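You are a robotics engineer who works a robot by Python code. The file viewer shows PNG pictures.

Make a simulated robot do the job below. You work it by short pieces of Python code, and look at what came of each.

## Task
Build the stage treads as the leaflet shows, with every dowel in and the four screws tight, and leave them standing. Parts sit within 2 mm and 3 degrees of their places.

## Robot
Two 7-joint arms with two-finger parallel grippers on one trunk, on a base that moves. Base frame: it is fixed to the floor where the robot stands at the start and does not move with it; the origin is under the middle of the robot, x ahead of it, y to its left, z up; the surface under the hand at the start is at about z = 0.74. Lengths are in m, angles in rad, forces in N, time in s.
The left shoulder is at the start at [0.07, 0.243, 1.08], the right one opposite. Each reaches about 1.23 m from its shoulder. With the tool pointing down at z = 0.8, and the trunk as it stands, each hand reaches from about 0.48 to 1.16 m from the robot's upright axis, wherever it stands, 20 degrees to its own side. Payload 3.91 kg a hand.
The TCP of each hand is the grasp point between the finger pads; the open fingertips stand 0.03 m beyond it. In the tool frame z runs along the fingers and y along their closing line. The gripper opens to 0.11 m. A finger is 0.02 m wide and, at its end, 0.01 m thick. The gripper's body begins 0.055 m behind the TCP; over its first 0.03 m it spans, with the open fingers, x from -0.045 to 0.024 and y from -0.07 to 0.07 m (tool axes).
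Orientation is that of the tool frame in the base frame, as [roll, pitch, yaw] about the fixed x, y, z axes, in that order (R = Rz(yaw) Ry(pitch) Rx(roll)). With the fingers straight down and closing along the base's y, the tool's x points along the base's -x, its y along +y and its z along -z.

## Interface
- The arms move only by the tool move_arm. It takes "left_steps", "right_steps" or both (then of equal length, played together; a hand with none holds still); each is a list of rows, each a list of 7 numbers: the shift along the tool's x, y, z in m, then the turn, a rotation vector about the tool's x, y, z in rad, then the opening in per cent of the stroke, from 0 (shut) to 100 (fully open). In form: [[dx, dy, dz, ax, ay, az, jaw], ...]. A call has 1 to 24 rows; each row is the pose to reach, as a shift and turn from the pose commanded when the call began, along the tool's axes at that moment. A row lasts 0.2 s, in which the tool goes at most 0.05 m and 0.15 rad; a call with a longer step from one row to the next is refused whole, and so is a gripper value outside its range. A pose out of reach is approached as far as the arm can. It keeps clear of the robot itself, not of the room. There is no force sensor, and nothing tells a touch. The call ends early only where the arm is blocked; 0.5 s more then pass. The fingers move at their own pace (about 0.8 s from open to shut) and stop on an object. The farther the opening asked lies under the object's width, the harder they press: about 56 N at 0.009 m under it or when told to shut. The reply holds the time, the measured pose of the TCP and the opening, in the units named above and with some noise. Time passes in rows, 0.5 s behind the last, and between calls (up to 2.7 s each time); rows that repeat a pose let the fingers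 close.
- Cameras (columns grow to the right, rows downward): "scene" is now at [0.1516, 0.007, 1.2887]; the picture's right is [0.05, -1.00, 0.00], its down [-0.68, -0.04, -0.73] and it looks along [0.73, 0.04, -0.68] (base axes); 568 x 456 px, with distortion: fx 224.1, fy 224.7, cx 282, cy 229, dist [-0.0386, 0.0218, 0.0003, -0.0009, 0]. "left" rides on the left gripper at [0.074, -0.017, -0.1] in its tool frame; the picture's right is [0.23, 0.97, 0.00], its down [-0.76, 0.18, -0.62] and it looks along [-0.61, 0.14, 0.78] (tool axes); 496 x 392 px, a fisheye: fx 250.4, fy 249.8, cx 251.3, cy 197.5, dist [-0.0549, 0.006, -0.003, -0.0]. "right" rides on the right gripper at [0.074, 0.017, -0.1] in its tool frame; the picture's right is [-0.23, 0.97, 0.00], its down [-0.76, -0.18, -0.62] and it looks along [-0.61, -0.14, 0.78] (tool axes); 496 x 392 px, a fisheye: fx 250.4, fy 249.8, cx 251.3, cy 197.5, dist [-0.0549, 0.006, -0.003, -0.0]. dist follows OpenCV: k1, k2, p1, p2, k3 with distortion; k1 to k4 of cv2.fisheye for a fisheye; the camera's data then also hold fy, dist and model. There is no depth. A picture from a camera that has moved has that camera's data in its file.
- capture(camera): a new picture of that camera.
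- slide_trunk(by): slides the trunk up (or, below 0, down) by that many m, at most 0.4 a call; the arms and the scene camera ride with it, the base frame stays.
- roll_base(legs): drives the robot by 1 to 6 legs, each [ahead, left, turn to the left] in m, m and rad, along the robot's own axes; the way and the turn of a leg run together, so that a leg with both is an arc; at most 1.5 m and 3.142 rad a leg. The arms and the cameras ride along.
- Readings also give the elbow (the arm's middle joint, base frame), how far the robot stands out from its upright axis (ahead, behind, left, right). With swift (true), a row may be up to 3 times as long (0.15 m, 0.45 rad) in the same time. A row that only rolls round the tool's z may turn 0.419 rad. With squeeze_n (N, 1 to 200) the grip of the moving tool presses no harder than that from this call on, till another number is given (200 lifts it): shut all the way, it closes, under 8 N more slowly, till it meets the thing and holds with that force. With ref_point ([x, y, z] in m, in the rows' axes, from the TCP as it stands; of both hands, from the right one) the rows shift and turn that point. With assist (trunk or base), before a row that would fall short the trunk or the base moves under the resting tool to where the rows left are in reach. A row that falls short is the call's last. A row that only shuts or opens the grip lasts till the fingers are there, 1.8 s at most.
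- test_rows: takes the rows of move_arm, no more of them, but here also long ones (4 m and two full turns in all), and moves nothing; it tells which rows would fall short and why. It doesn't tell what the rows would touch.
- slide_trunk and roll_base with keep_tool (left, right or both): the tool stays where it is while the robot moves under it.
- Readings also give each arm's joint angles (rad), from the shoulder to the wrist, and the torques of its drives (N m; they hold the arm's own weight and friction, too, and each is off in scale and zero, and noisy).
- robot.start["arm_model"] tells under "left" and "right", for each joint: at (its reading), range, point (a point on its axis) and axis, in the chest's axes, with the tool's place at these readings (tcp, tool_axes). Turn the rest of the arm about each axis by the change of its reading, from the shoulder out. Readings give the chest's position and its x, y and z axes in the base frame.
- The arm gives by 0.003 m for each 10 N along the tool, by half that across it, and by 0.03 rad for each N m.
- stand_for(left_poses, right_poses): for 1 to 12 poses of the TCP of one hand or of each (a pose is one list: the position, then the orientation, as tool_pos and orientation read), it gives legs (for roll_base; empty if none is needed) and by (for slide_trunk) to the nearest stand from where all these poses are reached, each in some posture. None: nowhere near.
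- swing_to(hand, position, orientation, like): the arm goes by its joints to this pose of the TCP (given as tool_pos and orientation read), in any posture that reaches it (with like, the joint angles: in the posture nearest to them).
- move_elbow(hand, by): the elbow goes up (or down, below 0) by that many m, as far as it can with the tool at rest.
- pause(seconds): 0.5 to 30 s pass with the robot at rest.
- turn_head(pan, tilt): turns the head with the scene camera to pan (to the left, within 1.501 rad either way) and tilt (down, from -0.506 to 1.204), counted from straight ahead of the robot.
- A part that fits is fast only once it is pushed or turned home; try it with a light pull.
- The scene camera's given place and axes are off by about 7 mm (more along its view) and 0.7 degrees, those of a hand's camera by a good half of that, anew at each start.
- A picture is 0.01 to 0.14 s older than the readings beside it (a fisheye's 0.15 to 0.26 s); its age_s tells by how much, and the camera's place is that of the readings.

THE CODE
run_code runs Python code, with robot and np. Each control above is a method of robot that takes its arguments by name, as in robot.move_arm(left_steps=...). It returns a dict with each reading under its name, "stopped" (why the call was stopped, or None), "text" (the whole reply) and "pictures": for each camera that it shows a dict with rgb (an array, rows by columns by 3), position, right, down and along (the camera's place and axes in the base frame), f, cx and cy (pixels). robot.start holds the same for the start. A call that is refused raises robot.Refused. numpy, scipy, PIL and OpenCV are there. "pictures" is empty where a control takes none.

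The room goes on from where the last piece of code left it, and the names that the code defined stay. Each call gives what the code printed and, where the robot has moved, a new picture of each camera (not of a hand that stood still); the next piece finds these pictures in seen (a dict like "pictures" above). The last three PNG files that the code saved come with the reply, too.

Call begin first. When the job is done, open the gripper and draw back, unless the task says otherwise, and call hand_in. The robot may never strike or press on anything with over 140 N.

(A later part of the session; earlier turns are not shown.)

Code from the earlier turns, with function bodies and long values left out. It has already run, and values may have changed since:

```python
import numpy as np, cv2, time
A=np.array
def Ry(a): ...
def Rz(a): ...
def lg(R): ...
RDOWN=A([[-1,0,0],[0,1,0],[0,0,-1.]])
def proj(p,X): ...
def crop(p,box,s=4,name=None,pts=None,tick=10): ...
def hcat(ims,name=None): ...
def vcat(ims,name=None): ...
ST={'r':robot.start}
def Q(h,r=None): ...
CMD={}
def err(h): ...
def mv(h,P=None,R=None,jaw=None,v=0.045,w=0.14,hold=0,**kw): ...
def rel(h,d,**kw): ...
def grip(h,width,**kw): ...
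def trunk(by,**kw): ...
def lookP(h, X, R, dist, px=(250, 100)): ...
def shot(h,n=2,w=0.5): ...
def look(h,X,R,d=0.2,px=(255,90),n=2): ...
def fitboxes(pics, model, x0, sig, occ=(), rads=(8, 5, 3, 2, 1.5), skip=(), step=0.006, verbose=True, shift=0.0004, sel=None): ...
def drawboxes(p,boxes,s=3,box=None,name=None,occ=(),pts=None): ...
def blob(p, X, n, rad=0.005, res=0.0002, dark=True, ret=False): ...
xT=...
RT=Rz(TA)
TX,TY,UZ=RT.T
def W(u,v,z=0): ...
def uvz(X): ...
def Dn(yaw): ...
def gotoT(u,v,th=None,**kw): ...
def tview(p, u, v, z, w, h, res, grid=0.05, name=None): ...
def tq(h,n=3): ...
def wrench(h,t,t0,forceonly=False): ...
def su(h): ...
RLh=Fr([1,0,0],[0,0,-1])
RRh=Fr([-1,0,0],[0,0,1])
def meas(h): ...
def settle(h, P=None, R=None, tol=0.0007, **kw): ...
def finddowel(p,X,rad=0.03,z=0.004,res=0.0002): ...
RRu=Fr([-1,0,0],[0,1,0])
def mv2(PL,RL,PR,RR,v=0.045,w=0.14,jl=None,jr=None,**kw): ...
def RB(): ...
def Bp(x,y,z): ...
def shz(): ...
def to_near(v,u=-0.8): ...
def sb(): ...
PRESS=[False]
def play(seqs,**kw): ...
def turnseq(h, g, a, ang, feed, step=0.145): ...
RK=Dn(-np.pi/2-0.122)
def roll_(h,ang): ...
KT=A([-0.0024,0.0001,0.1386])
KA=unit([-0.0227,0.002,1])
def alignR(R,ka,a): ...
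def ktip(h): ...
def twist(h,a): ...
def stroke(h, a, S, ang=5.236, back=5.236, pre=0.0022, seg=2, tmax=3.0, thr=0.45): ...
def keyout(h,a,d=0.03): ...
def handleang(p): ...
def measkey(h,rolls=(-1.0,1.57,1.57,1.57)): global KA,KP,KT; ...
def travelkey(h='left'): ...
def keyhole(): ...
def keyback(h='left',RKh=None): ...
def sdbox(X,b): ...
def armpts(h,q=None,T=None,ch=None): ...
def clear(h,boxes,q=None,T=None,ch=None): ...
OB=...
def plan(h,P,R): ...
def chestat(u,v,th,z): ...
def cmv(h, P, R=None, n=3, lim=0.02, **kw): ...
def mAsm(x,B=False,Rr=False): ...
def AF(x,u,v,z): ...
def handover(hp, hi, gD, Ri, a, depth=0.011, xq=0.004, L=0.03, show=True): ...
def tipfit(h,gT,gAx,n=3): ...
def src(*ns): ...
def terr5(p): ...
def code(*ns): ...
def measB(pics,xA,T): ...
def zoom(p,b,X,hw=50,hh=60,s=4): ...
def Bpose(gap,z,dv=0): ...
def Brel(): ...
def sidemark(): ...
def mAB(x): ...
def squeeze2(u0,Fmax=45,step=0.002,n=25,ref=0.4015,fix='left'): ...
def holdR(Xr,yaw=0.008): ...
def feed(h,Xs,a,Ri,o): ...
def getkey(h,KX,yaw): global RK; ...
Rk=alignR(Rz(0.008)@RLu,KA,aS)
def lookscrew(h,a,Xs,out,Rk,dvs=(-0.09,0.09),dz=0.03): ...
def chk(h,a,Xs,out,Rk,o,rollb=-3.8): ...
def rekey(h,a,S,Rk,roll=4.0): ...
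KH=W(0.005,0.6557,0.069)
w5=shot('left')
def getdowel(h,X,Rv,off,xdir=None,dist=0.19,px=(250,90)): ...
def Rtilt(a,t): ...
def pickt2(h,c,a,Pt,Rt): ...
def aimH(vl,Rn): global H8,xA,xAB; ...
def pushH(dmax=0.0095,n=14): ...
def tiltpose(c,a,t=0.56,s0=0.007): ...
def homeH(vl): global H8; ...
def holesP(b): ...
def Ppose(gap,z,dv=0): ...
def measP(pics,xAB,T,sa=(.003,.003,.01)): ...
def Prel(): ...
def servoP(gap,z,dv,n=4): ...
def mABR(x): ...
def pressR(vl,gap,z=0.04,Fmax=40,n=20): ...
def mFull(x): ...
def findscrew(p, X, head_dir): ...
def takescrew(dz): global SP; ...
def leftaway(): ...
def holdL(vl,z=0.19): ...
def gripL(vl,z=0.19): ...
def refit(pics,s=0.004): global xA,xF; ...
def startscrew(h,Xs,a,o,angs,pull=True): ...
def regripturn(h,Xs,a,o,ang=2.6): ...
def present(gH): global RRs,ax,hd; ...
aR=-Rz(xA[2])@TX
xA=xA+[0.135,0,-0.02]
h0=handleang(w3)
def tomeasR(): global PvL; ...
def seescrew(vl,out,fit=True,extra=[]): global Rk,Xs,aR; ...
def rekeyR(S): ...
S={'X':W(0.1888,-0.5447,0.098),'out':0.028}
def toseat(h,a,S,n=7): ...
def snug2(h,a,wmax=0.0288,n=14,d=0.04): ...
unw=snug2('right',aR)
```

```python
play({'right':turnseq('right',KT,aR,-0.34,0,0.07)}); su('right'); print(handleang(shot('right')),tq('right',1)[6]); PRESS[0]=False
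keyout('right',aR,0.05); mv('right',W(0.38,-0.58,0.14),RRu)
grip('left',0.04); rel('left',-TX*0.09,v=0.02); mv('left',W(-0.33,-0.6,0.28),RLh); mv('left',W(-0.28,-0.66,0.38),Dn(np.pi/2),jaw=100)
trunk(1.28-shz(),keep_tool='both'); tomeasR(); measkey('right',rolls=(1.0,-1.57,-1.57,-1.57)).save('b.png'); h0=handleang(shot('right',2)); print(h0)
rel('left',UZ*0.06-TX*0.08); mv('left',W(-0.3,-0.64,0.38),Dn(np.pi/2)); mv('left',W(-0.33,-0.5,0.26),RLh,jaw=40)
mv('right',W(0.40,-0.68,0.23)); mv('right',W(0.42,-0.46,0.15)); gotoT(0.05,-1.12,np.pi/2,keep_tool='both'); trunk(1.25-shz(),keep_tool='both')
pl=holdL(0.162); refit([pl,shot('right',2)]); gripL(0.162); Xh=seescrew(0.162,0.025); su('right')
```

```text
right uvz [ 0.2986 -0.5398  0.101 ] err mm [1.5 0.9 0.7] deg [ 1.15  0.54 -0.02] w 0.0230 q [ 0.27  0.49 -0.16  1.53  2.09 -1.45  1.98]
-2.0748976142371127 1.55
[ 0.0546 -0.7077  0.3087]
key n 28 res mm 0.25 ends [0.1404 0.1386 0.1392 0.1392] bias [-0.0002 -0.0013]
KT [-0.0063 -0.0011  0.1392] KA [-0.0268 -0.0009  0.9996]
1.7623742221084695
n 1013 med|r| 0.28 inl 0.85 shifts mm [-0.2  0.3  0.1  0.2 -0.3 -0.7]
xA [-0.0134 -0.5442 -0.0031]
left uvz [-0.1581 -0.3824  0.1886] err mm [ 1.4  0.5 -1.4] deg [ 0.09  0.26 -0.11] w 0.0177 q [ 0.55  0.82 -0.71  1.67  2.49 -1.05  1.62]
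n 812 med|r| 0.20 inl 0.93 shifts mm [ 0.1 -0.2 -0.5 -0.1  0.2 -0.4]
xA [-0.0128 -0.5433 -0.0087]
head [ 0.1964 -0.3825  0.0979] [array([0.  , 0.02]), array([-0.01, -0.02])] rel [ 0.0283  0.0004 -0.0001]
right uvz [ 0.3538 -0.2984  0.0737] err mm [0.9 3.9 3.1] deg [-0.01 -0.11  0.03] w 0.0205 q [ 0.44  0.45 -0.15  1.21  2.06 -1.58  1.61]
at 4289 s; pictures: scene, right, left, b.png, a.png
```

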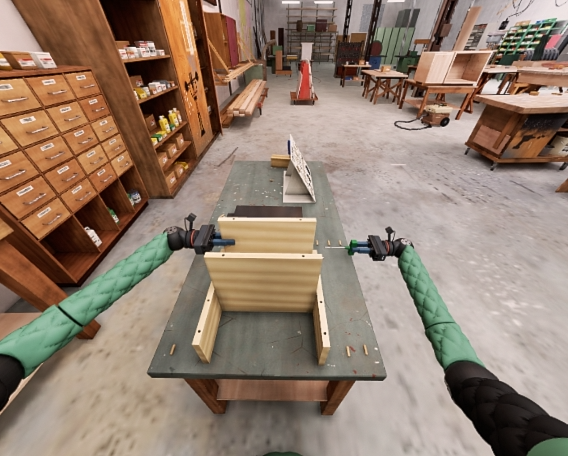

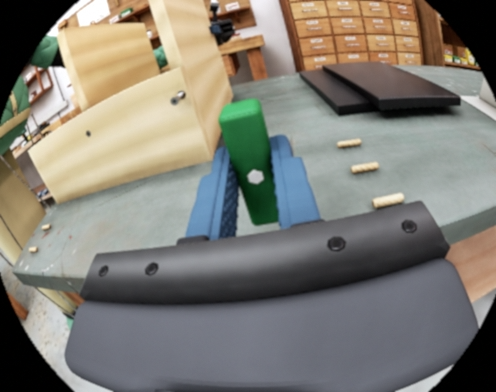

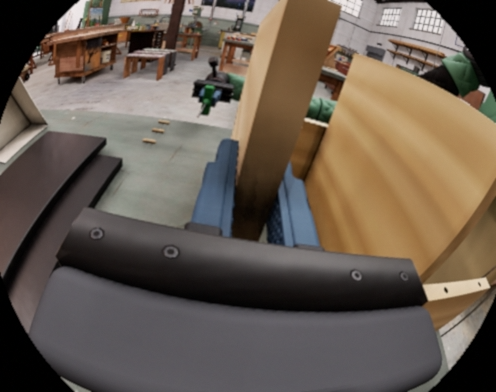

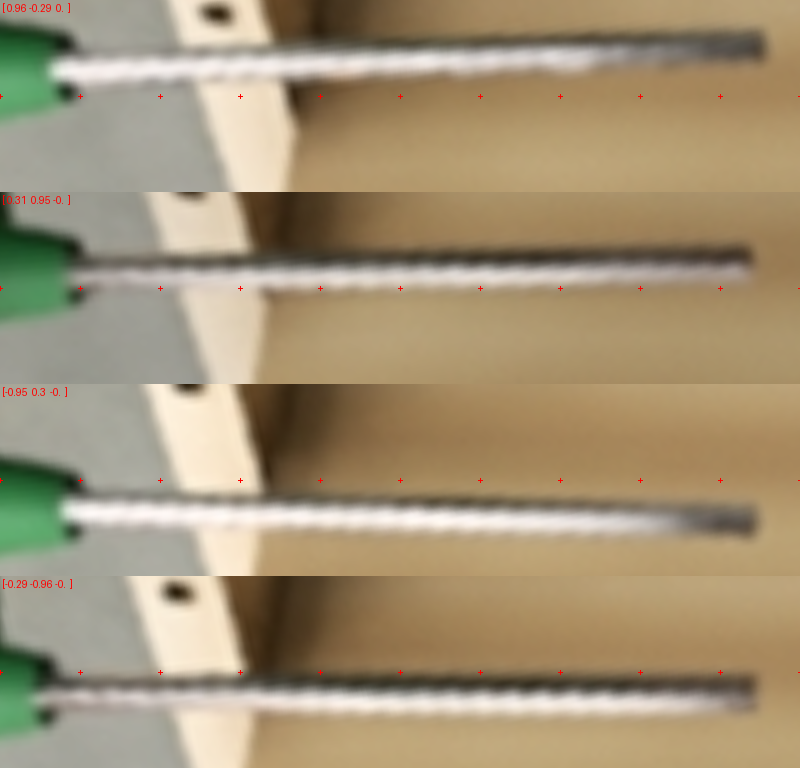

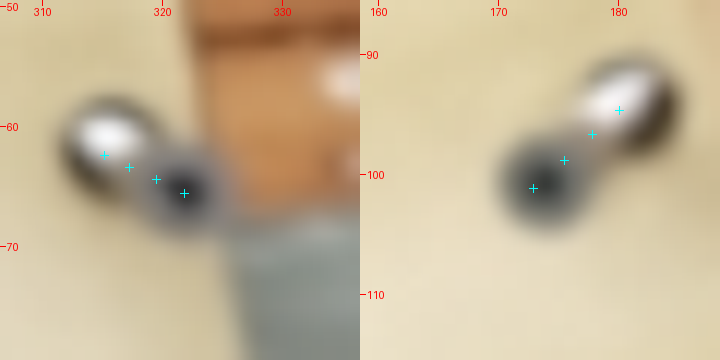

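```python
def rekeyR(S,r=1.1):
    mv('right',S['X']-aR*0.03-Rk@KT,Rk); q7=Q('right')[6]; roll_('right',r); Rend=CMD['right'][1]; mv('right',S['X']-aR*0.012-Rend@KT,Rend); print('q7',q7,Q('right')[6])
S={'X':W(0.191,-0.3825,0.098),'out':0.027}; rekeyR(S)
for i in range(7):
    ok=stroke('right',aR,S,thr=0.25 if i<3 else 0.4,seg=4,tmax=2.7); print('t7 %.2f'%tq('right',1)[6])
    if not ok: break
su('left'); print(uvz(S['X']))
keyout('right',aR); roll_('right',-1.1); Xh=seescrew(0.162,S['out'])
```

```text
q7 1.707 2.719
in [ 2.4  0.4 -0.1] end [-1.8 -0.1 -0.5] twist [0.4, 0.4, 0.5, 0.4, 0.3] out 24.5 w 0.0205 q7 2.68
t7 0.53
in [1.6 0.3 0.1] end [-1.8 -0.2  0.5] twist [0.6, 0.4, 0.4, 0.5, 0.5] out 22.0 w 0.0205 q7 2.68
t7 0.70
in [ 4.4 -1.4  0.2] end [1.9 0.4 0.8] twist [0.1, -0.1, -0.1, 0.2, -0.1, 0.0] out 22.0 w 0.0205 q7 2.67
t7 0.41
left uvz [-0.1616 -0.3813  0.1887] err mm [-2.2  1.7 -1.3] deg [0.17 0.35 0.3 ] w 0.0177 q [ 0.55  0.83 -0.71  1.67  2.49 -1.04  1.62]
[ 0.186  -0.3825  0.098 ]
n 808 med|r| 0.21 inl 0.91 shifts mm [ 0.1 -0.3 -0.7 -0.1  0.3 -0.5]
xA [-0.0136 -0.5433  0.0005]
head [ 0.1881 -0.3807  0.0977] [array([0.04, 0.19]), array([-0.06, -0.18])] rel [ 0.0223  0.0005 -0.0003]
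at 4362 s; pictures: scene, right, left, a.png
```

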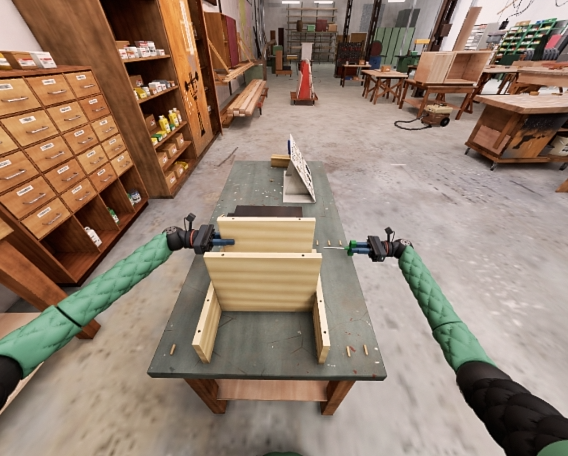

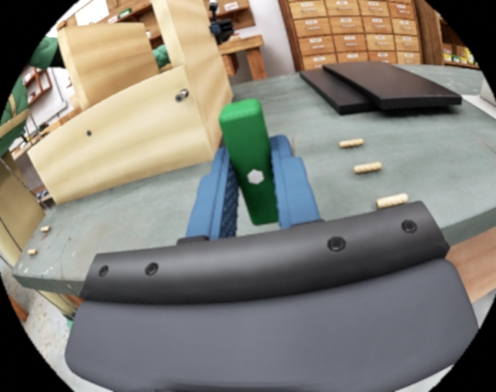

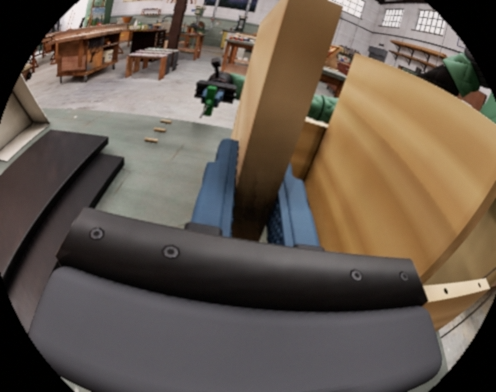

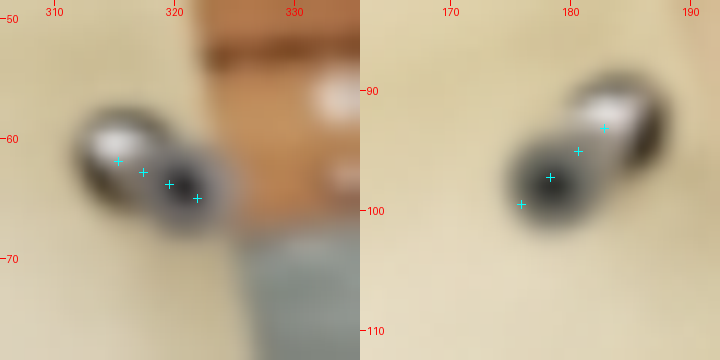

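```python
S={'X':W(0.184,-0.3808,0.098),'out':0.0218}; rekeyR(S)
for i in range(5):
    ok=stroke('right',aR,S,thr=0.35,seg=4,tmax=2.7); print('t7 %.2f'%tq('right',1)[6])
    if not ok: break
su('left'); print(uvz(S['X']))
keyout('right',aR); roll_('right',-1.1); Xh=seescrew(0.162,S['out'])
```

```text
q7 1.674 2.677
in [1.6 2.1 0.7] end [-0.8 -0.7  0.1] twist [1.0, 0.8, 0.6, 0.7, 1.2] out 19.3 w 0.0205 q7 2.69
t7 0.65
in [ 1.6 -0.1 -0.1] end [-1.7 -0.2  0.4] twist [0.8, 0.6, 0.9, 0.8, 1.1] out 16.8 w 0.0205 q7 2.69
t7 0.78
in [ 0.6  1.  -0.7] end [-1.9  0.7  0.9] twist [0.8, 1.0, 0.9, 0.8, 0.9] out 14.2 w 0.0206 q7 2.69
t7 0.92
in [ 1.1 -0.2  0.8] end [-2.7 -0.5  1. ] twist [0.9, 1.1, 1.0, 1.0, 1.4] out 11.7 w 0.0206 q7 2.72
t7 1.00
in [0.4 0.6 0. ] end [-2.2 -0.3  0.2] twist [1.0, 1.5, 1.3, 1.2, 1.5] out 9.2 w 0.0206 q7 2.72
t7 1.14
left uvz [-0.1609 -0.3807  0.1894] err mm [-1.5  2.2 -0.6] deg [0.18 0.35 0.3 ] w 0.0177 q [ 0.55  0.82 -0.71  1.67  2.49 -1.04  1.61]
[ 0.1714 -0.3799  0.0981]
n 790 med|r| 0.22 inl 0.90 shifts mm [ 0.1  0.2 -0.3 -0.2 -0.1 -0.9]
xA [-0.0144 -0.5421 -0.0014]
head [ 0.1779 -0.3797  0.0978] [array([0.13, 0.6 ]), array([-0.16, -0.56])] rel [ 0.0126  0.0007 -0.0002]
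at 4461 s; pictures: scene, right, a.png
```

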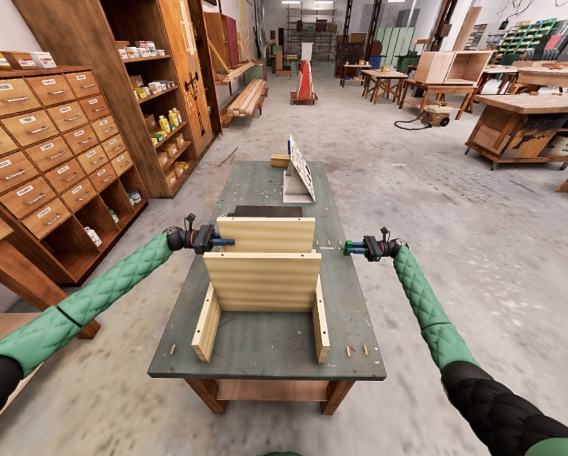

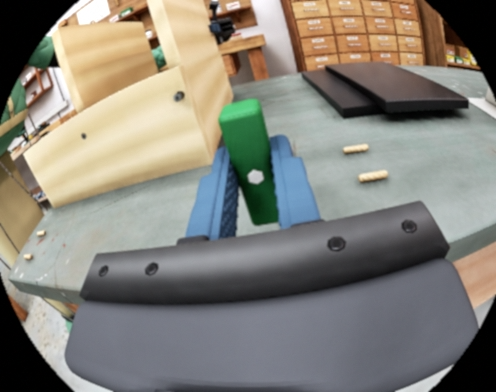

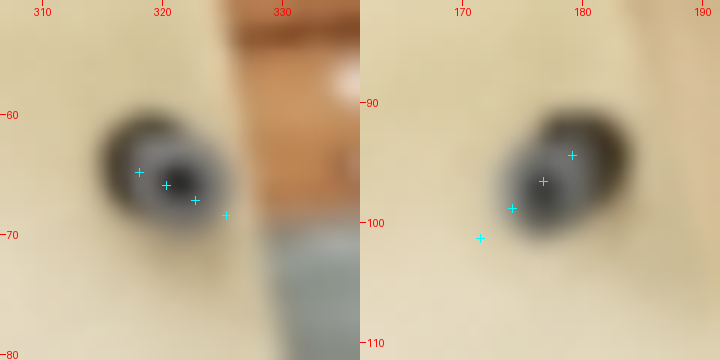

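```python
S['X']=W(0.1714,-0.3798,0.098); S['out']=0.0098; rekeyR(S)
def toseat(h,a,S,n=7):
    for i in range(n):
        ok=stroke(h,a,S,thr=0.5,seg=4 if S['out']>0.0055 else 22,tmax=2.85); print('t7 %.2f'%tq(h,1)[6])
        if S['done']<5.2: return True
        if not ok: return False
    return False
print(toseat('right',aR,S,6)); su('right'); su('left')
```

```text
q7 1.709 2.733
in [ 0.5 -0.4  0.4] end [-2.4 -0.6 -0.1] twist [1.6, 1.3, 1.3, 1.5, 1.3] out 7.3 w 0.0206 q7 2.72
t7 1.12
in [-0.2  0.5 -0.6] end [-2.4 -0.5  0.9] twist [1.6, 1.5, 1.3, 1.5, 1.5] out 4.8 w 0.0206 q7 2.71
t7 1.20
in [-0.1 -0.   0.5] end [-2.9 -0.5  0.4] twist [1.6, 1.4, 1.9, 1.5, 1.5, 1.4, 1.4, 1.4, 1.3, 1.5, 1.4, 1.3, 1.3, 1.3, 1.6, 1.7, 1.7, 1.2, 1.5, 1.5, 1.7, 1.3, 1.7] out 2.2 w 0.0206 q7 2.68
t7 1.20
in [-0.6 -0.5  0.1] end [-3.  -0.1  0.6] twist [1.5, 1.5, 1.5, 1.7, 1.6, 1.5, 1.5, 1.6, 1.5, 1.7, 1.6, 1.6, 1.6, 1.5, 1.8, 1.5, 1.7, 1.5, 1.8, 1.6, 1.9, 1.7, 1.5] out -0.3 w 0.0206 q7 2.73
t7 1.34
in [-0.1  1.   0.2] end [-0.9 -0.9 -1.5] twist [1.8, 2.0, 1.9, 1.7, 1.8, 1.5, 1.7, 1.9, 1.9, 1.7, 1.6, 1.9, 3.4] out -1.8 w 0.0211 q7 0.69
t7 2.22
True
right uvz [ 0.2997 -0.3817  0.1024] err mm [-2.8 -0.2  0.7] deg [ 3.13 -0.12  0.31] w 0.0211 q [ 0.27  0.38 -0.03  1.53  1.94 -1.58  0.7 ]
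left uvz [-0.1604 -0.3811  0.1899] err mm [-1.   1.8 -0.1] deg [0.13 0.24 0.3 ] w 0.0177 q [ 0.55  0.82 -0.71  1.67  2.49 -1.04  1.62]
at 4566 s; pictures: scene, right, left
```

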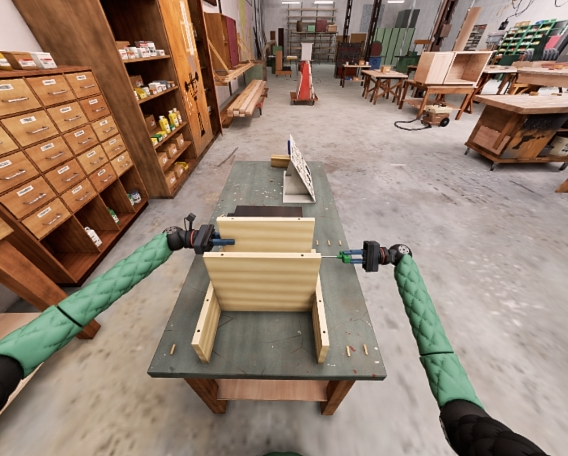

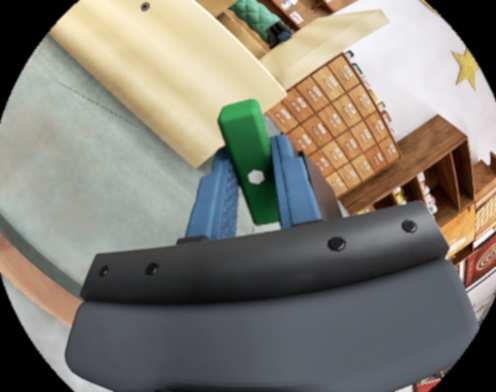

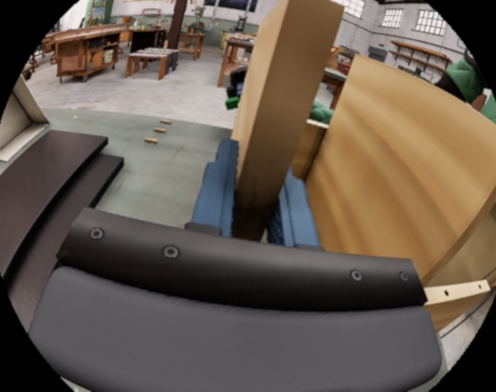

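```python
unw=snug2('right',aR,n=28); su('right'); su('left'); print(unw)
```

```text
hand 0.0 slip -0.4 key -0.4 twist 3.1 t7 2.19 w 0.0211
hand 2.5 slip -0.5 key 2.0 twist 2.9 t7 2.17 w 0.0212
hand 4.4 slip -0.8 key 3.6 twist 3.2 t7 2.36 w 0.0213
hand 6.4 slip -0.6 key 5.7 twist 3.7 t7 2.60 w 0.0215
hand 8.6 slip -1.5 key 7.2 twist 3.6 t7 2.62 w 0.0212
hand 10.8 slip -2.5 key 8.3 twist 3.8 t7 2.54 w 0.0224
hand 13.4 slip -4.0 key 9.4 twist 3.5 t7 2.41 w 0.0226
hand 15.5 slip -5.0 key 10.5 twist 3.6 t7 2.50 w 0.0235
hand 18.2 slip -6.4 key 11.8 twist 3.2 t7 2.60 w 0.0241
hand 19.9 slip -7.2 key 12.7 twist 3.8 t7 2.66 w 0.0243
hand 22.0 slip -8.4 key 13.6 twist 4.0 t7 2.65 w 0.0254
hand 23.9 slip -9.0 key 14.9 twist 4.4 t7 2.85 w 0.0256
hand 26.6 slip -9.2 key 17.4 twist 4.0 t7 2.66 w 0.0255
hand 28.5 slip -10.7 key 17.7 twist 4.4 t7 3.06 w 0.0262
hand 31.4 slip -11.7 key 19.7 twist 3.9 t7 2.81 w 0.0268
hand 33.4 slip -11.8 key 21.6 twist 4.0 t7 2.76 w 0.0271
hand 35.8 slip -11.9 key 23.9 twist 4.0 t7 2.69 w 0.0271
hand 37.8 slip -12.7 key 25.1 twist 4.3 t7 2.83 w 0.0274
hand 40.2 slip -13.2 key 27.0 twist 4.2 t7 3.08 w 0.0276
hand 41.7 slip -13.9 key 27.8 twist 4.9 t7 3.27 w 0.0283
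hand 43.8 slip -15.3 key 28.5 twist 5.1 t7 3.32 w 0.0290
right uvz [ 0.2969 -0.3771  0.1022] err mm [-5.6 -0.4  1.1] deg [ 5.14 -0.82  0.56] w 0.0290 q [ 0.29  0.44 -0.11  1.51  2.01 -1.52  1.43]
left uvz [-0.1603 -0.3811  0.19  ] err mm [-0.9  1.8  0. ] deg [0.15 0.3  0.24] w 0.0177 q [ 0.55  0.82 -0.71  1.67  2.49 -1.04  1.62]
0.3568569773516091
at 4598 s; pictures: scene, right
```

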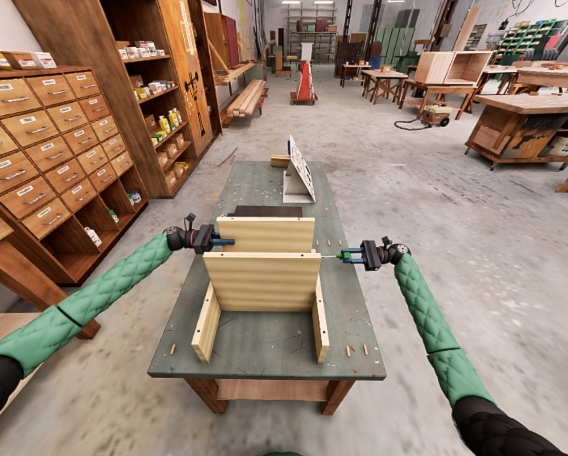

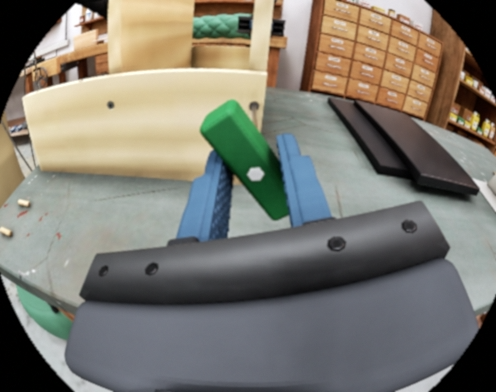

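```python
play({'right':turnseq('right',KT,aR,-0.33,0,0.07)}); su('right'); print(handleang(shot('right')),tq('right',1)[6]); PRESS[0]=False
keyout('right',aR,0.05); mv('right',W(0.345,-0.46,0.08),RRu); p=shot('right',3)
hcat([crop(p,np.r_[proj(p,X)[0]-12,proj(p,X)[0]+12],12) for X in (AF(xA,0.1795,0,0.098),AF(xA,0.1795,0.162,0.098))],'c.png')
grip('left',0.04); rel('left',-TX*0.09,v=0.02); mv('left',W(-0.33,-0.5,0.28),RLh); mv('left',W(-0.28,-0.56,0.38),Dn(np.pi/2),jaw=100); mv('right',W(0.40,-0.56,0.18))
gotoT(0.05,-1.28,np.pi/2,keep_tool='both'); trunk(1.28-shz(),keep_tool='both'); tomeasR(); measkey('right',rolls=(1.0,-1.57,-1.57,-1.57)).save('b.png')
rel('left',UZ*0.06-TX*0.08); mv('left',W(-0.25,-0.66,0.42),Dn(np.pi/2)); mv('right',W(0.42,-0.66,0.33),RRh); mv('right',W(0.38,-0.62,0.44),Dn(np.pi/2))
travelkey('right'); to_near(0.87); sb(); trunk(-0.08)
Rr=alignR(RK,KA,-UZ); mv('right',W(-0.12,0.66,0.36),Dn(-0.8)); mv('right',W(-0.1,0.66,0.34),Rr); mv('right',W(-0.055,0.657,0.10)-Rr@KT,Rr); w4=shot('right',3)
print(uvz(blob(w4,KH,UZ,0.004))); tview(w4,0.004,0.657,0.069,0.06,0.06,0.00015,0.01,'a.png');
```

```text
right uvz [ 0.2974 -0.3768  0.1026] err mm [-5.   1.8  0.8] deg [ 0.83 -0.04  0.77] w 0.0231 q [ 0.29  0.41 -0.08  1.51  1.99 -1.55  1.18]
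-1.3079735205118095 2.36
[ 0.0546 -0.7077  0.3087]
key n 32 res mm 0.22 ends [0.1392 0.137  0.1382 0.1394] bias [ 0.0001 -0.0036]
KT [-0.0048 -0.0009  0.1387] KA [-0.0276 -0.0026  0.9996]
hands z 0.5174000000000001 0.5862
elbows [-0.68 -0.97  0.66] [ 0.75 -0.93  0.62] [0.658, 0.27, 0.809, 0.795]
base uv [-0.802  0.863] th 0.026 shz 1.417
[0.004  0.6567 0.069 ]
at 4681 s; pictures: scene, right, left, c.png, b.png, a.png
```

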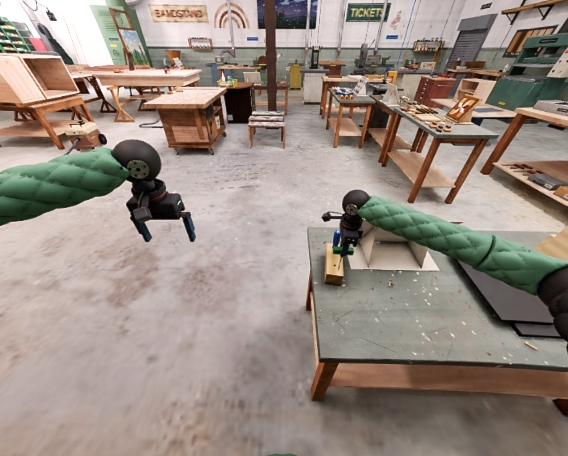

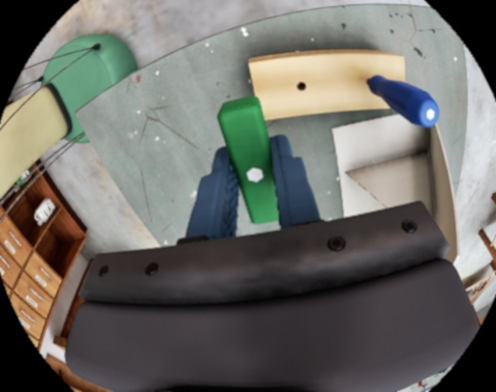

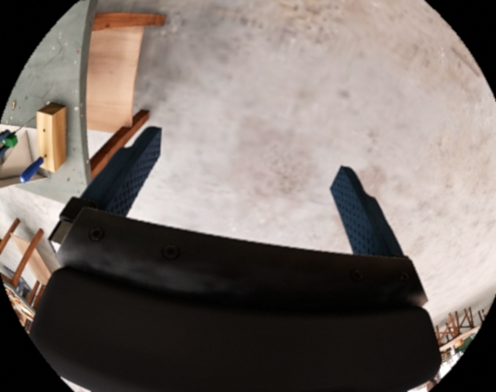

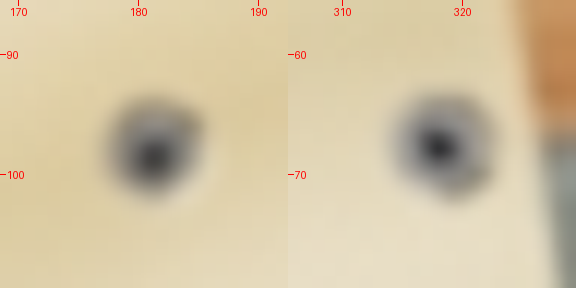

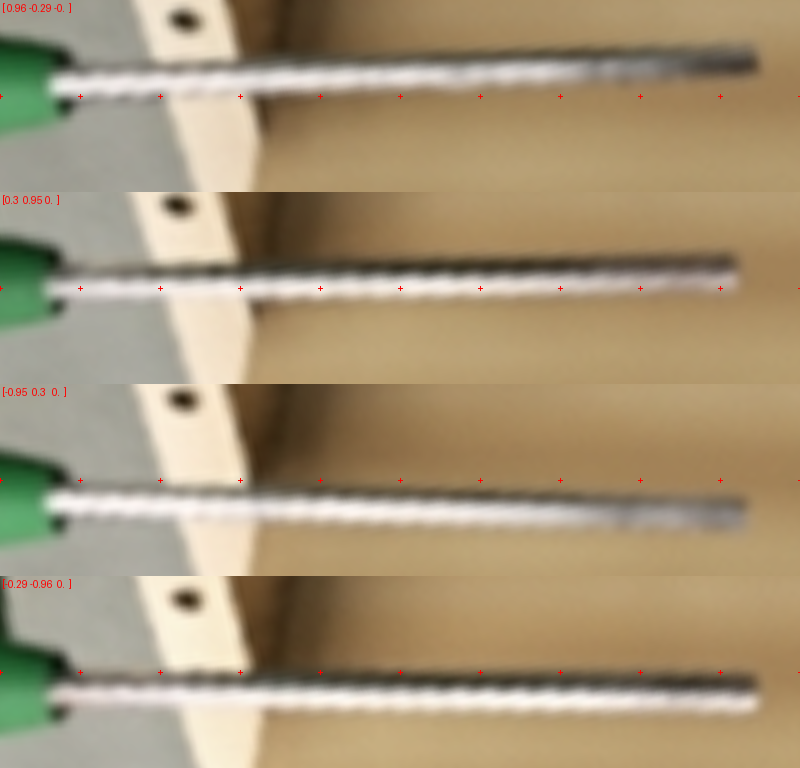

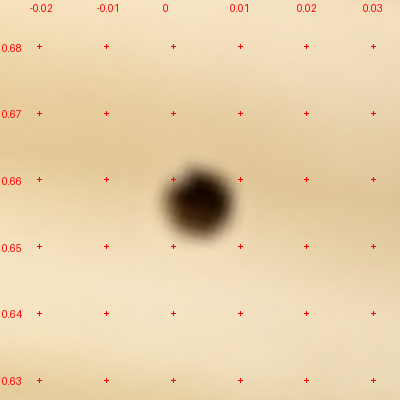

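```python
KH=W(0.0043,0.6565,0.069); keyback('right'); w5=shot('right',2); print(uvz(blob(w5,W(0.004,0.657,0.1358),UZ,0.005,dark=False)))
mv('right',W(-0.15,0.62,0.36),Dn(-0.7),jaw=100); mv2(Bp(0.6,0.3,0.4),RB()@RDOWN,Bp(0.6,-0.3,0.4),RB()@RDOWN); to_near(0.2); sb()
mv('left',W(-0.14,0.42,0.28),Dn(0)); gD=getdowel('left',W(-0.042,0.41),Dn(0),0.006,px=(250,160)); print(clear('left',OB)); mv('left',W(-0.18,0.45,0.25)); mv('left',Bp(0.6,0.3,0.4),RB()@RDOWN)
TP=[]
for P,R in ((W(-0.1,-0.06,0.3),Dn(0)),(W(-0.06,-0.08,0.26),Dn(np.pi/2)),(W(-0.06,-0.02,0.26),Dn(0.0)@Ry(0.25))):
    mv('right',P,R); TP.append(shot('right',3))
def mT2(x): return [(W(x[0],x[1],0.027),RT@Rz(x[2]),A([x[6],x[7],0.018])),(W(x[3],x[4],0.009),RT@Rz(x[5]),A([x[8],x[9],0.018]))]
xT=fitboxes(TP,mT2,[-0.041,-0.031,0,-0.076,-0.086,0,0.359,0.18,0.359,0.18],[.01,.01,.05,.01,.01,.05,.005,.01,.005,.01]); print(xT)
vcat([drawboxes(p,mT2(xT),2) for p in TP[:2]],'a.png');
```

```text
Traceback (most recent call last):
  File "code246", line 1, in <module>
    KH=W(0.0043,0.6565,0.069); keyback('right'); w5=shot('right',2); print(uvz(blob(w5,W(0.004,0.657,0.1358),UZ,0.005,dark=False)))
                               ~~~~~~~^^^^^^^^^
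  File "code118", line 12, in keyback
    if e[2]>3.2 and z>-0.06: rel(h,UZ*0.02); raise RuntimeError('key blocked at %.3f %s'%(z,uvz(ktip(h))))
                                             ^^^^^^^^^^^^^^^^^^^^^^^^^^^^^^^^^^^^^^^^^^^^^^^^^^^^^^^^^^^^^
RuntimeError: key blocked at -0.010 [0.005  0.6557 0.0777]
at 4688 s; pictures: scene, right
```

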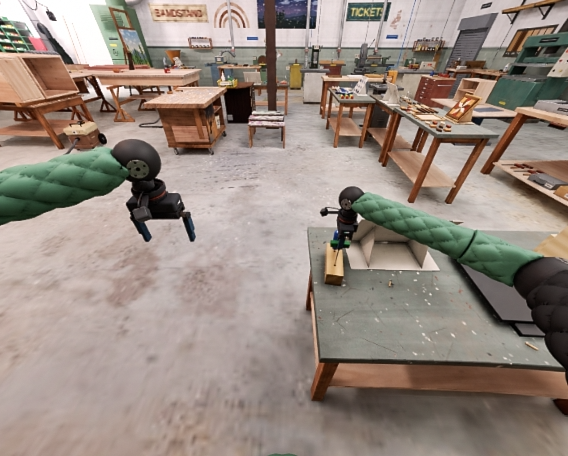

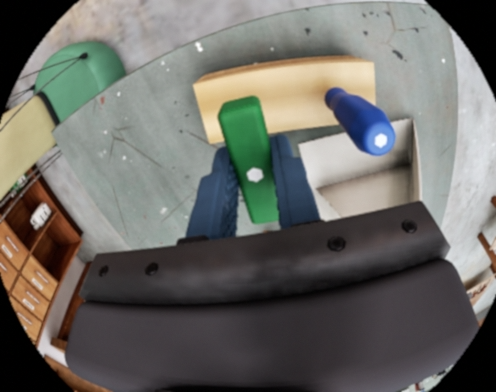

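```python
mv('right',KH+UZ*0.005-Rr@KT,Rr,v=0.004,hold=1); print(uvz(ktip('right'))); LP=[]
for R in (Rz(-0.25)@RT@Ry(-0.55)@RT.T@Dn(0),Rz(-1.35)@RT@Ry(-0.55)@RT.T@Dn(0)):
    P=lookP('left',KH,R,0.24,(250,100)); print(uvz(P))
    mv('left',W(-0.22,0.92,0.3),R); mv('left',P,R); LP.append(shot('left',3))
Kt=ktip('right'); mv('left',W(-0.2,0.95,0.35))
hcat([crop(p,np.r_[proj(p,KH)[0]-20,proj(p,KH)[0]+20],12,pts=proj(p,[KH,Kt,Kt+UZ*0.01])) for p in LP],'a.png');
```

```text
[0.0035 0.6558 0.0732]
[-0.0525  0.675   0.1844]
[-0.005   0.7155  0.1844]
at 4702 s; pictures: scene, right, left, a.png
```

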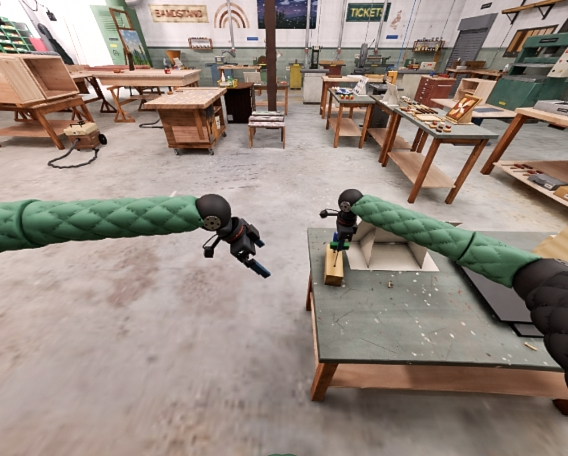

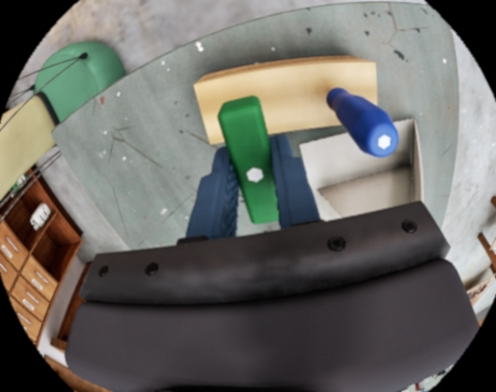

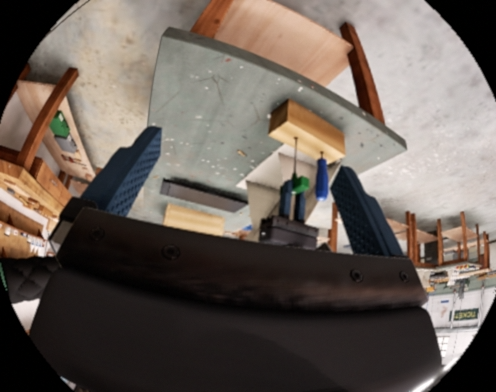

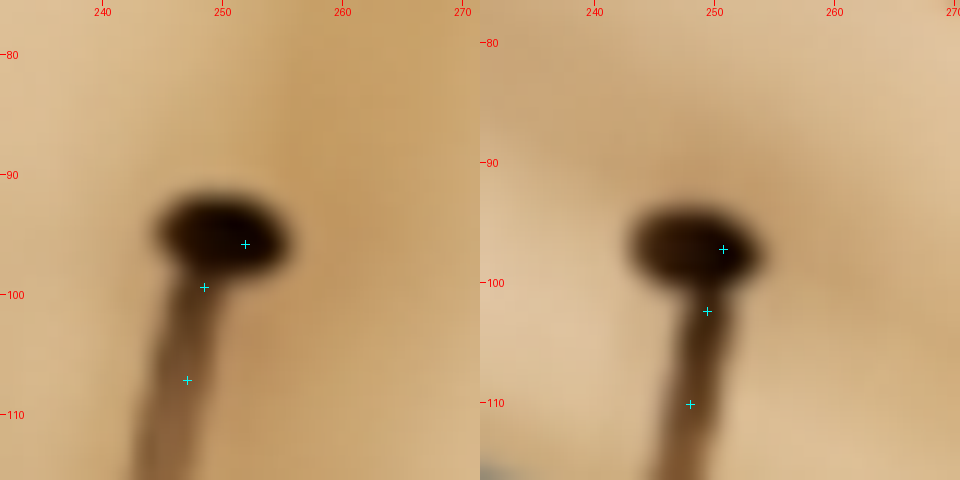

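```python
KH=W(0.0023,0.6554,0.069); keyback('right'); w5=shot('right',2); print(uvz(blob(w5,W(0.004,0.657,0.1358),UZ,0.005,dark=False)))
```

```text
Traceback (most recent call last):
  File "code248", line 1, in <module>
    KH=W(0.0023,0.6554,0.069); keyback('right'); w5=shot('right',2); print(uvz(blob(w5,W(0.004,0.657,0.1358),UZ,0.005,dark=False)))
                               ~~~~~~~^^^^^^^^^
  File "code118", line 12, in keyback
    if e[2]>3.2 and z>-0.06: rel(h,UZ*0.02); raise RuntimeError('key blocked at %.3f %s'%(z,uvz(ktip(h))))
                                             ^^^^^^^^^^^^^^^^^^^^^^^^^^^^^^^^^^^^^^^^^^^^^^^^^^^^^^^^^^^^^
RuntimeError: key blocked at -0.006 [0.0044 0.6568 0.0835]
at 4708 s; pictures: scene, right
```

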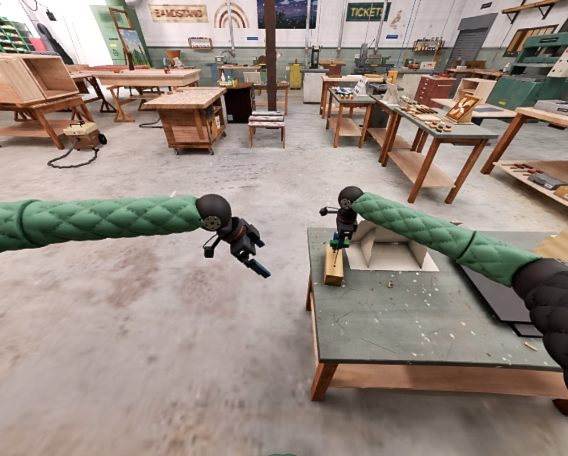

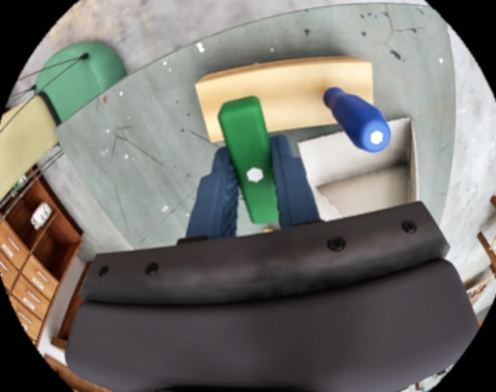

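```python
R=Rz(-0.8)@RT@Ry(-0.55)@RT.T@Dn(0); mv('left',lookP('left',KH,R,0.31,(250,100)),R); su('left')
KH=W(0.003,0.6555,0.069); settle('right',KH+UZ*0.005-Rr@KT,Rr); t0=tq('right',2); ims=[]
for i in range(7):
    e=ktip('right')-KH; e[2]=0
    rel('right',-UZ*0.003-(e*0.7 if i<2 else 0),v=0.003,hold=1); t=tq('right',1); F=wrench('right',t,t0,True)[:3]; print(uvz(ktip('right')),(err('right')[0]@RT).round(1),F.round(1))
    if i%2==0:
        p=shot('left',2,0); ims.append(crop(p,np.r_[proj(p,KH)[0]-12,proj(p,KH)[0]+12],12,pts=proj(p,[KH])))
    if F[2]>12: break
hcat(ims,'a.png');
```

```text
left uvz [-0.0726  0.7315  0.2293] err mm [ 2.6 -3.3 -2.5] deg [ 0.02  0.06 -0.31] w 0.1099 q [ 1.32  0.39 -1.66  1.85  0.9  -1.04  0.78]
[0.0025 0.6545 0.0711] [-2.  -0.9  0.3] [-0.7 -0.8 -0.2]
[0.0029 0.6557 0.0684] [-2.  -0.9  0.2] [ 0.2 -0.4 -0. ]
[0.0028 0.6557 0.0648] [-2.  -0.1  0. ] [ 0.8 -0.9  0.1]
[0.0022 0.6564 0.0632] [-1.9  0.2  1. ] [ 1.  -0.3  0.2]
[0.0031 0.6561 0.0592] [-1.7  0.6 -0.3] [1.  0.1 0.1]
[0.0037 0.6564 0.0565] [-1.3  0.3  0.5] [ 1.   0.1 -0.3]
[0.0037 0.6551 0.0533] [-0.8 -0.6  0.4] [-0.1  0.1  0. ]
at 4723 s; pictures: scene, right, left, a.png
```

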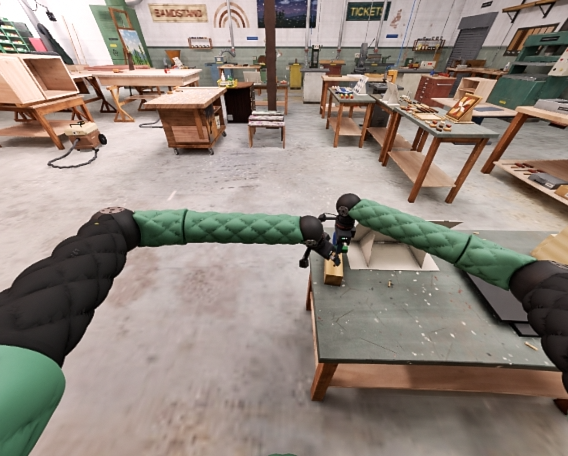

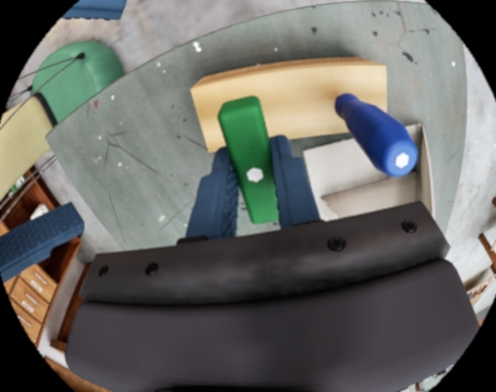

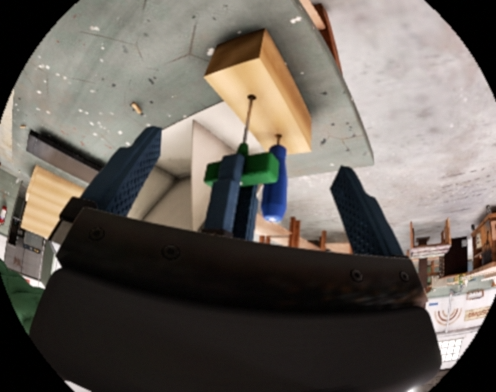

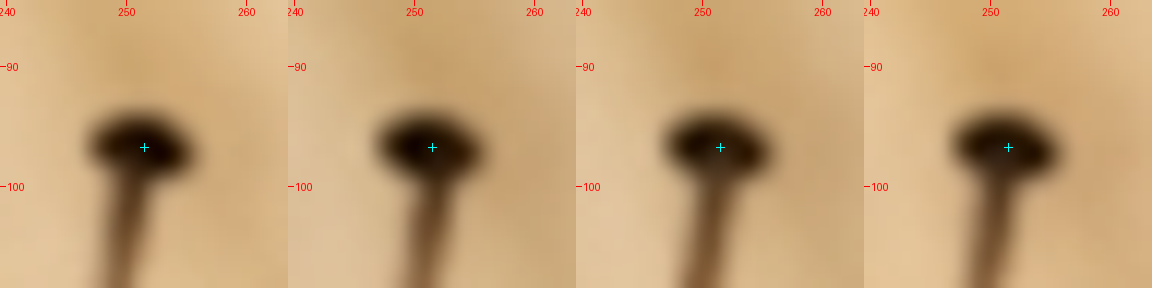

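```python
mv('left',W(-0.22,0.92,0.35),Dn(0))
while uvz(ktip('right'))[2]>0.009:
    d=min(0.012,uvz(ktip('right'))[2]-0.007); rel('right',-UZ*d,v=0.004,hold=1); F=wrench('right',tq('right',1),t0,True)[:3]; print(uvz(ktip('right')),F.round(1))
    if F[2]>10: break
assert uvz(ktip('right'))[2]<0.012
grip('right',0.042); rel('right',UZ*0.04,v=0.01); rel('right',UZ*0.1); w5=shot('right',2); print(uvz(blob(w5,W(0.004,0.657,0.1358),UZ,0.005,dark=False)))
mv('right',W(-0.15,0.62,0.36),Dn(-0.7),jaw=100); mv2(Bp(0.6,0.3,0.4),RB()@RDOWN,Bp(0.6,-0.3,0.4),RB()@RDOWN); to_near(0.2); sb()
mv('left',W(-0.14,0.42,0.28),Dn(0)); gD=getdowel('left',W(-0.042,0.41),Dn(0),0.006,px=(250,160)); print(clear('left',OB)); mv('left',W(-0.18,0.45,0.25)); mv('left',Bp(0.6,0.3,0.4),RB()@RDOWN)
TP=[]
for P,R in ((W(-0.1,-0.06,0.3),Dn(0)),(W(-0.06,-0.08,0.26),Dn(np.pi/2)),(W(-0.06,-0.02,0.26),Dn(0.0)@Ry(0.25))):
    mv('right',P,R); TP.append(shot('right',3))
def mT2(x): return [(W(x[0],x[1],0.027),RT@Rz(x[2]),A([x[6],x[7],0.018])),(W(x[3],x[4],0.009),RT@Rz(x[5]),A([x[8],x[9],0.018]))]
xT=fitboxes(TP,mT2,[-0.041,-0.031,0,-0.076,-0.086,0,0.359,0.18,0.359,0.18],[.01,.01,.05,.01,.01,.05,.005,.01,.005,.01]); print(xT)
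vcat([drawboxes(p,mT2(xT),2) for p in TP[:2]],'a.png');
```

```text
[0.0017 0.6576 0.0402] [ 0.4 -0.5  0. ]
[0.0032 0.6574 0.0277] [ 1.5  0.6 -0.5]
[0.0021 0.657  0.0176] [ 2.5  0.1 -0.2]
[0.0023 0.6562 0.0063] [2.  0.3 0.1]
[0.0015 0.6517 0.1358]
base uv [-0.802  0.204] th 0.003 shz 1.334
dowel [-0.0413  0.4104  0.004 ] [-0.91  0.41  0.  ] [0.03   0.0084]
left uvz [-0.0466  0.4138  0.0291] err mm [ 0.1  1.  -0.7] deg [ 0.01 -0.19 -0.06] w 0.0061 q [ 1.17  0.72 -1.71  1.63  1.22 -1.19  0.57]
held [-0.0056 -0.0005  0.0256] w 0.0061
{'upper': ('table', 0.384), 'fore': ('leaf', 0.051), 'wrist': ('leaf', 0.038), 'body': ('leaf', 0.015), 'cam': ('leaf', 0.14)}
n 682 med|r| 0.15 inl 0.90 shifts mm [ 0.4  0.4  0.3 -0.5 -0.9 -0.4  0.1  0.5 -0.2]
[-0.0405 -0.0312 -0.0159 -0.0801 -0.0846 -0.0004  0.3576  0.1779  0.3605  0.1917]
at 4769 s; pictures: scene, right, left, a.png
```

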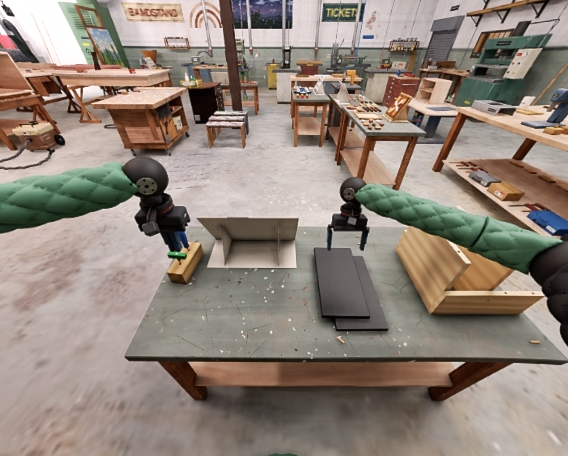

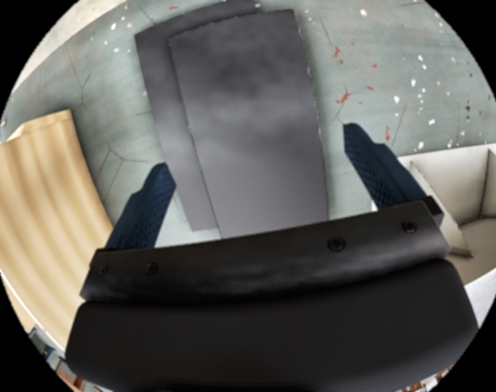

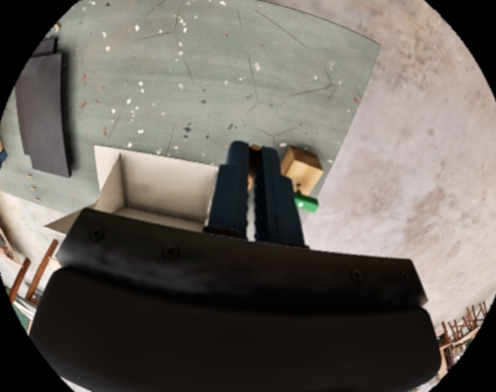

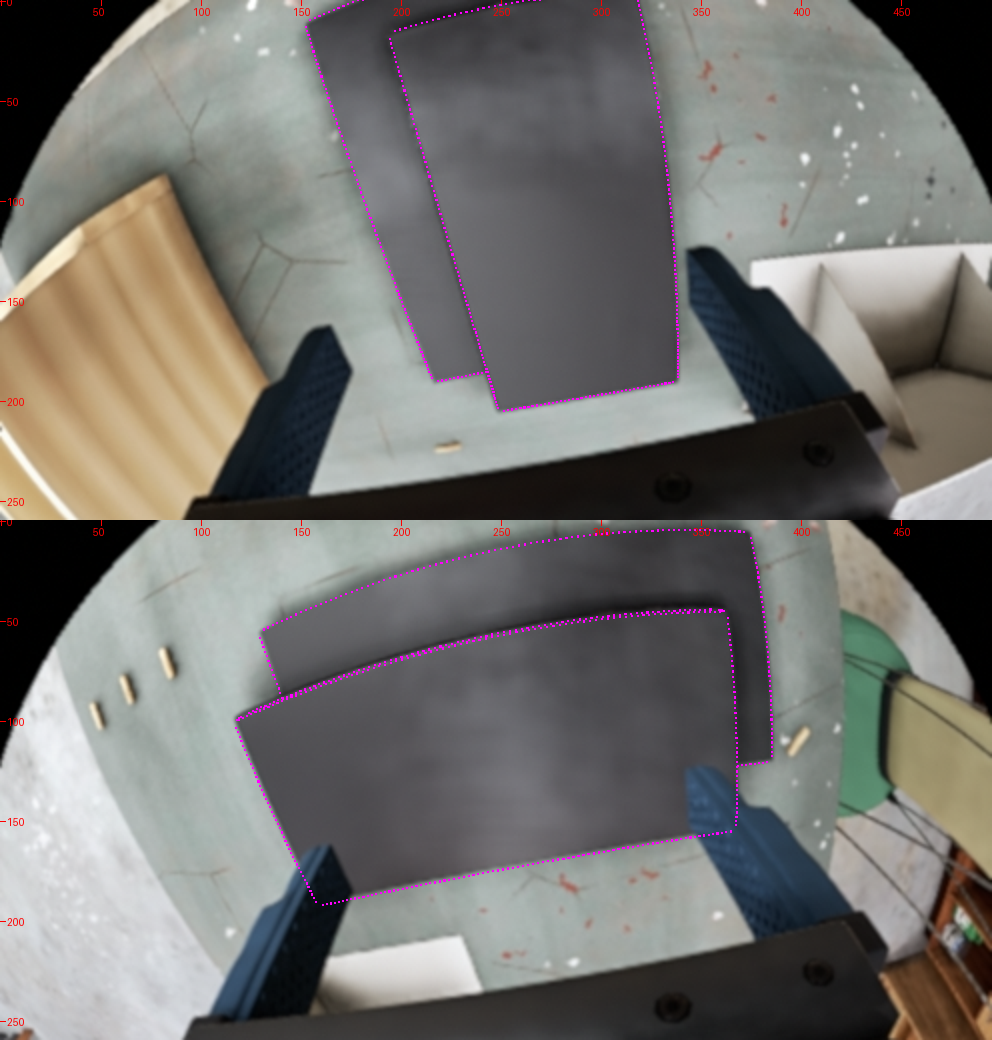

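```python
mv('right',W(-0.22,-0.03,0.22),Dn(0)); p=look('right',W(-0.285,-0.01,0.004),Dn(0),0.19,(250,110),3); c,a,d=finddowel(p,W(-0.285,-0.01)); print(uvz(c),a@RT,d)
tview(p,-0.28,-0.01,0.004,0.12,0.1,0.0002,0.01,'a.png');
```

```text
[-0.2939  0.0026  0.004 ] [0.6591 0.7521 0.    ] [0.0303 0.0086]
at 4772 s; pictures: scene, right, a.png
```

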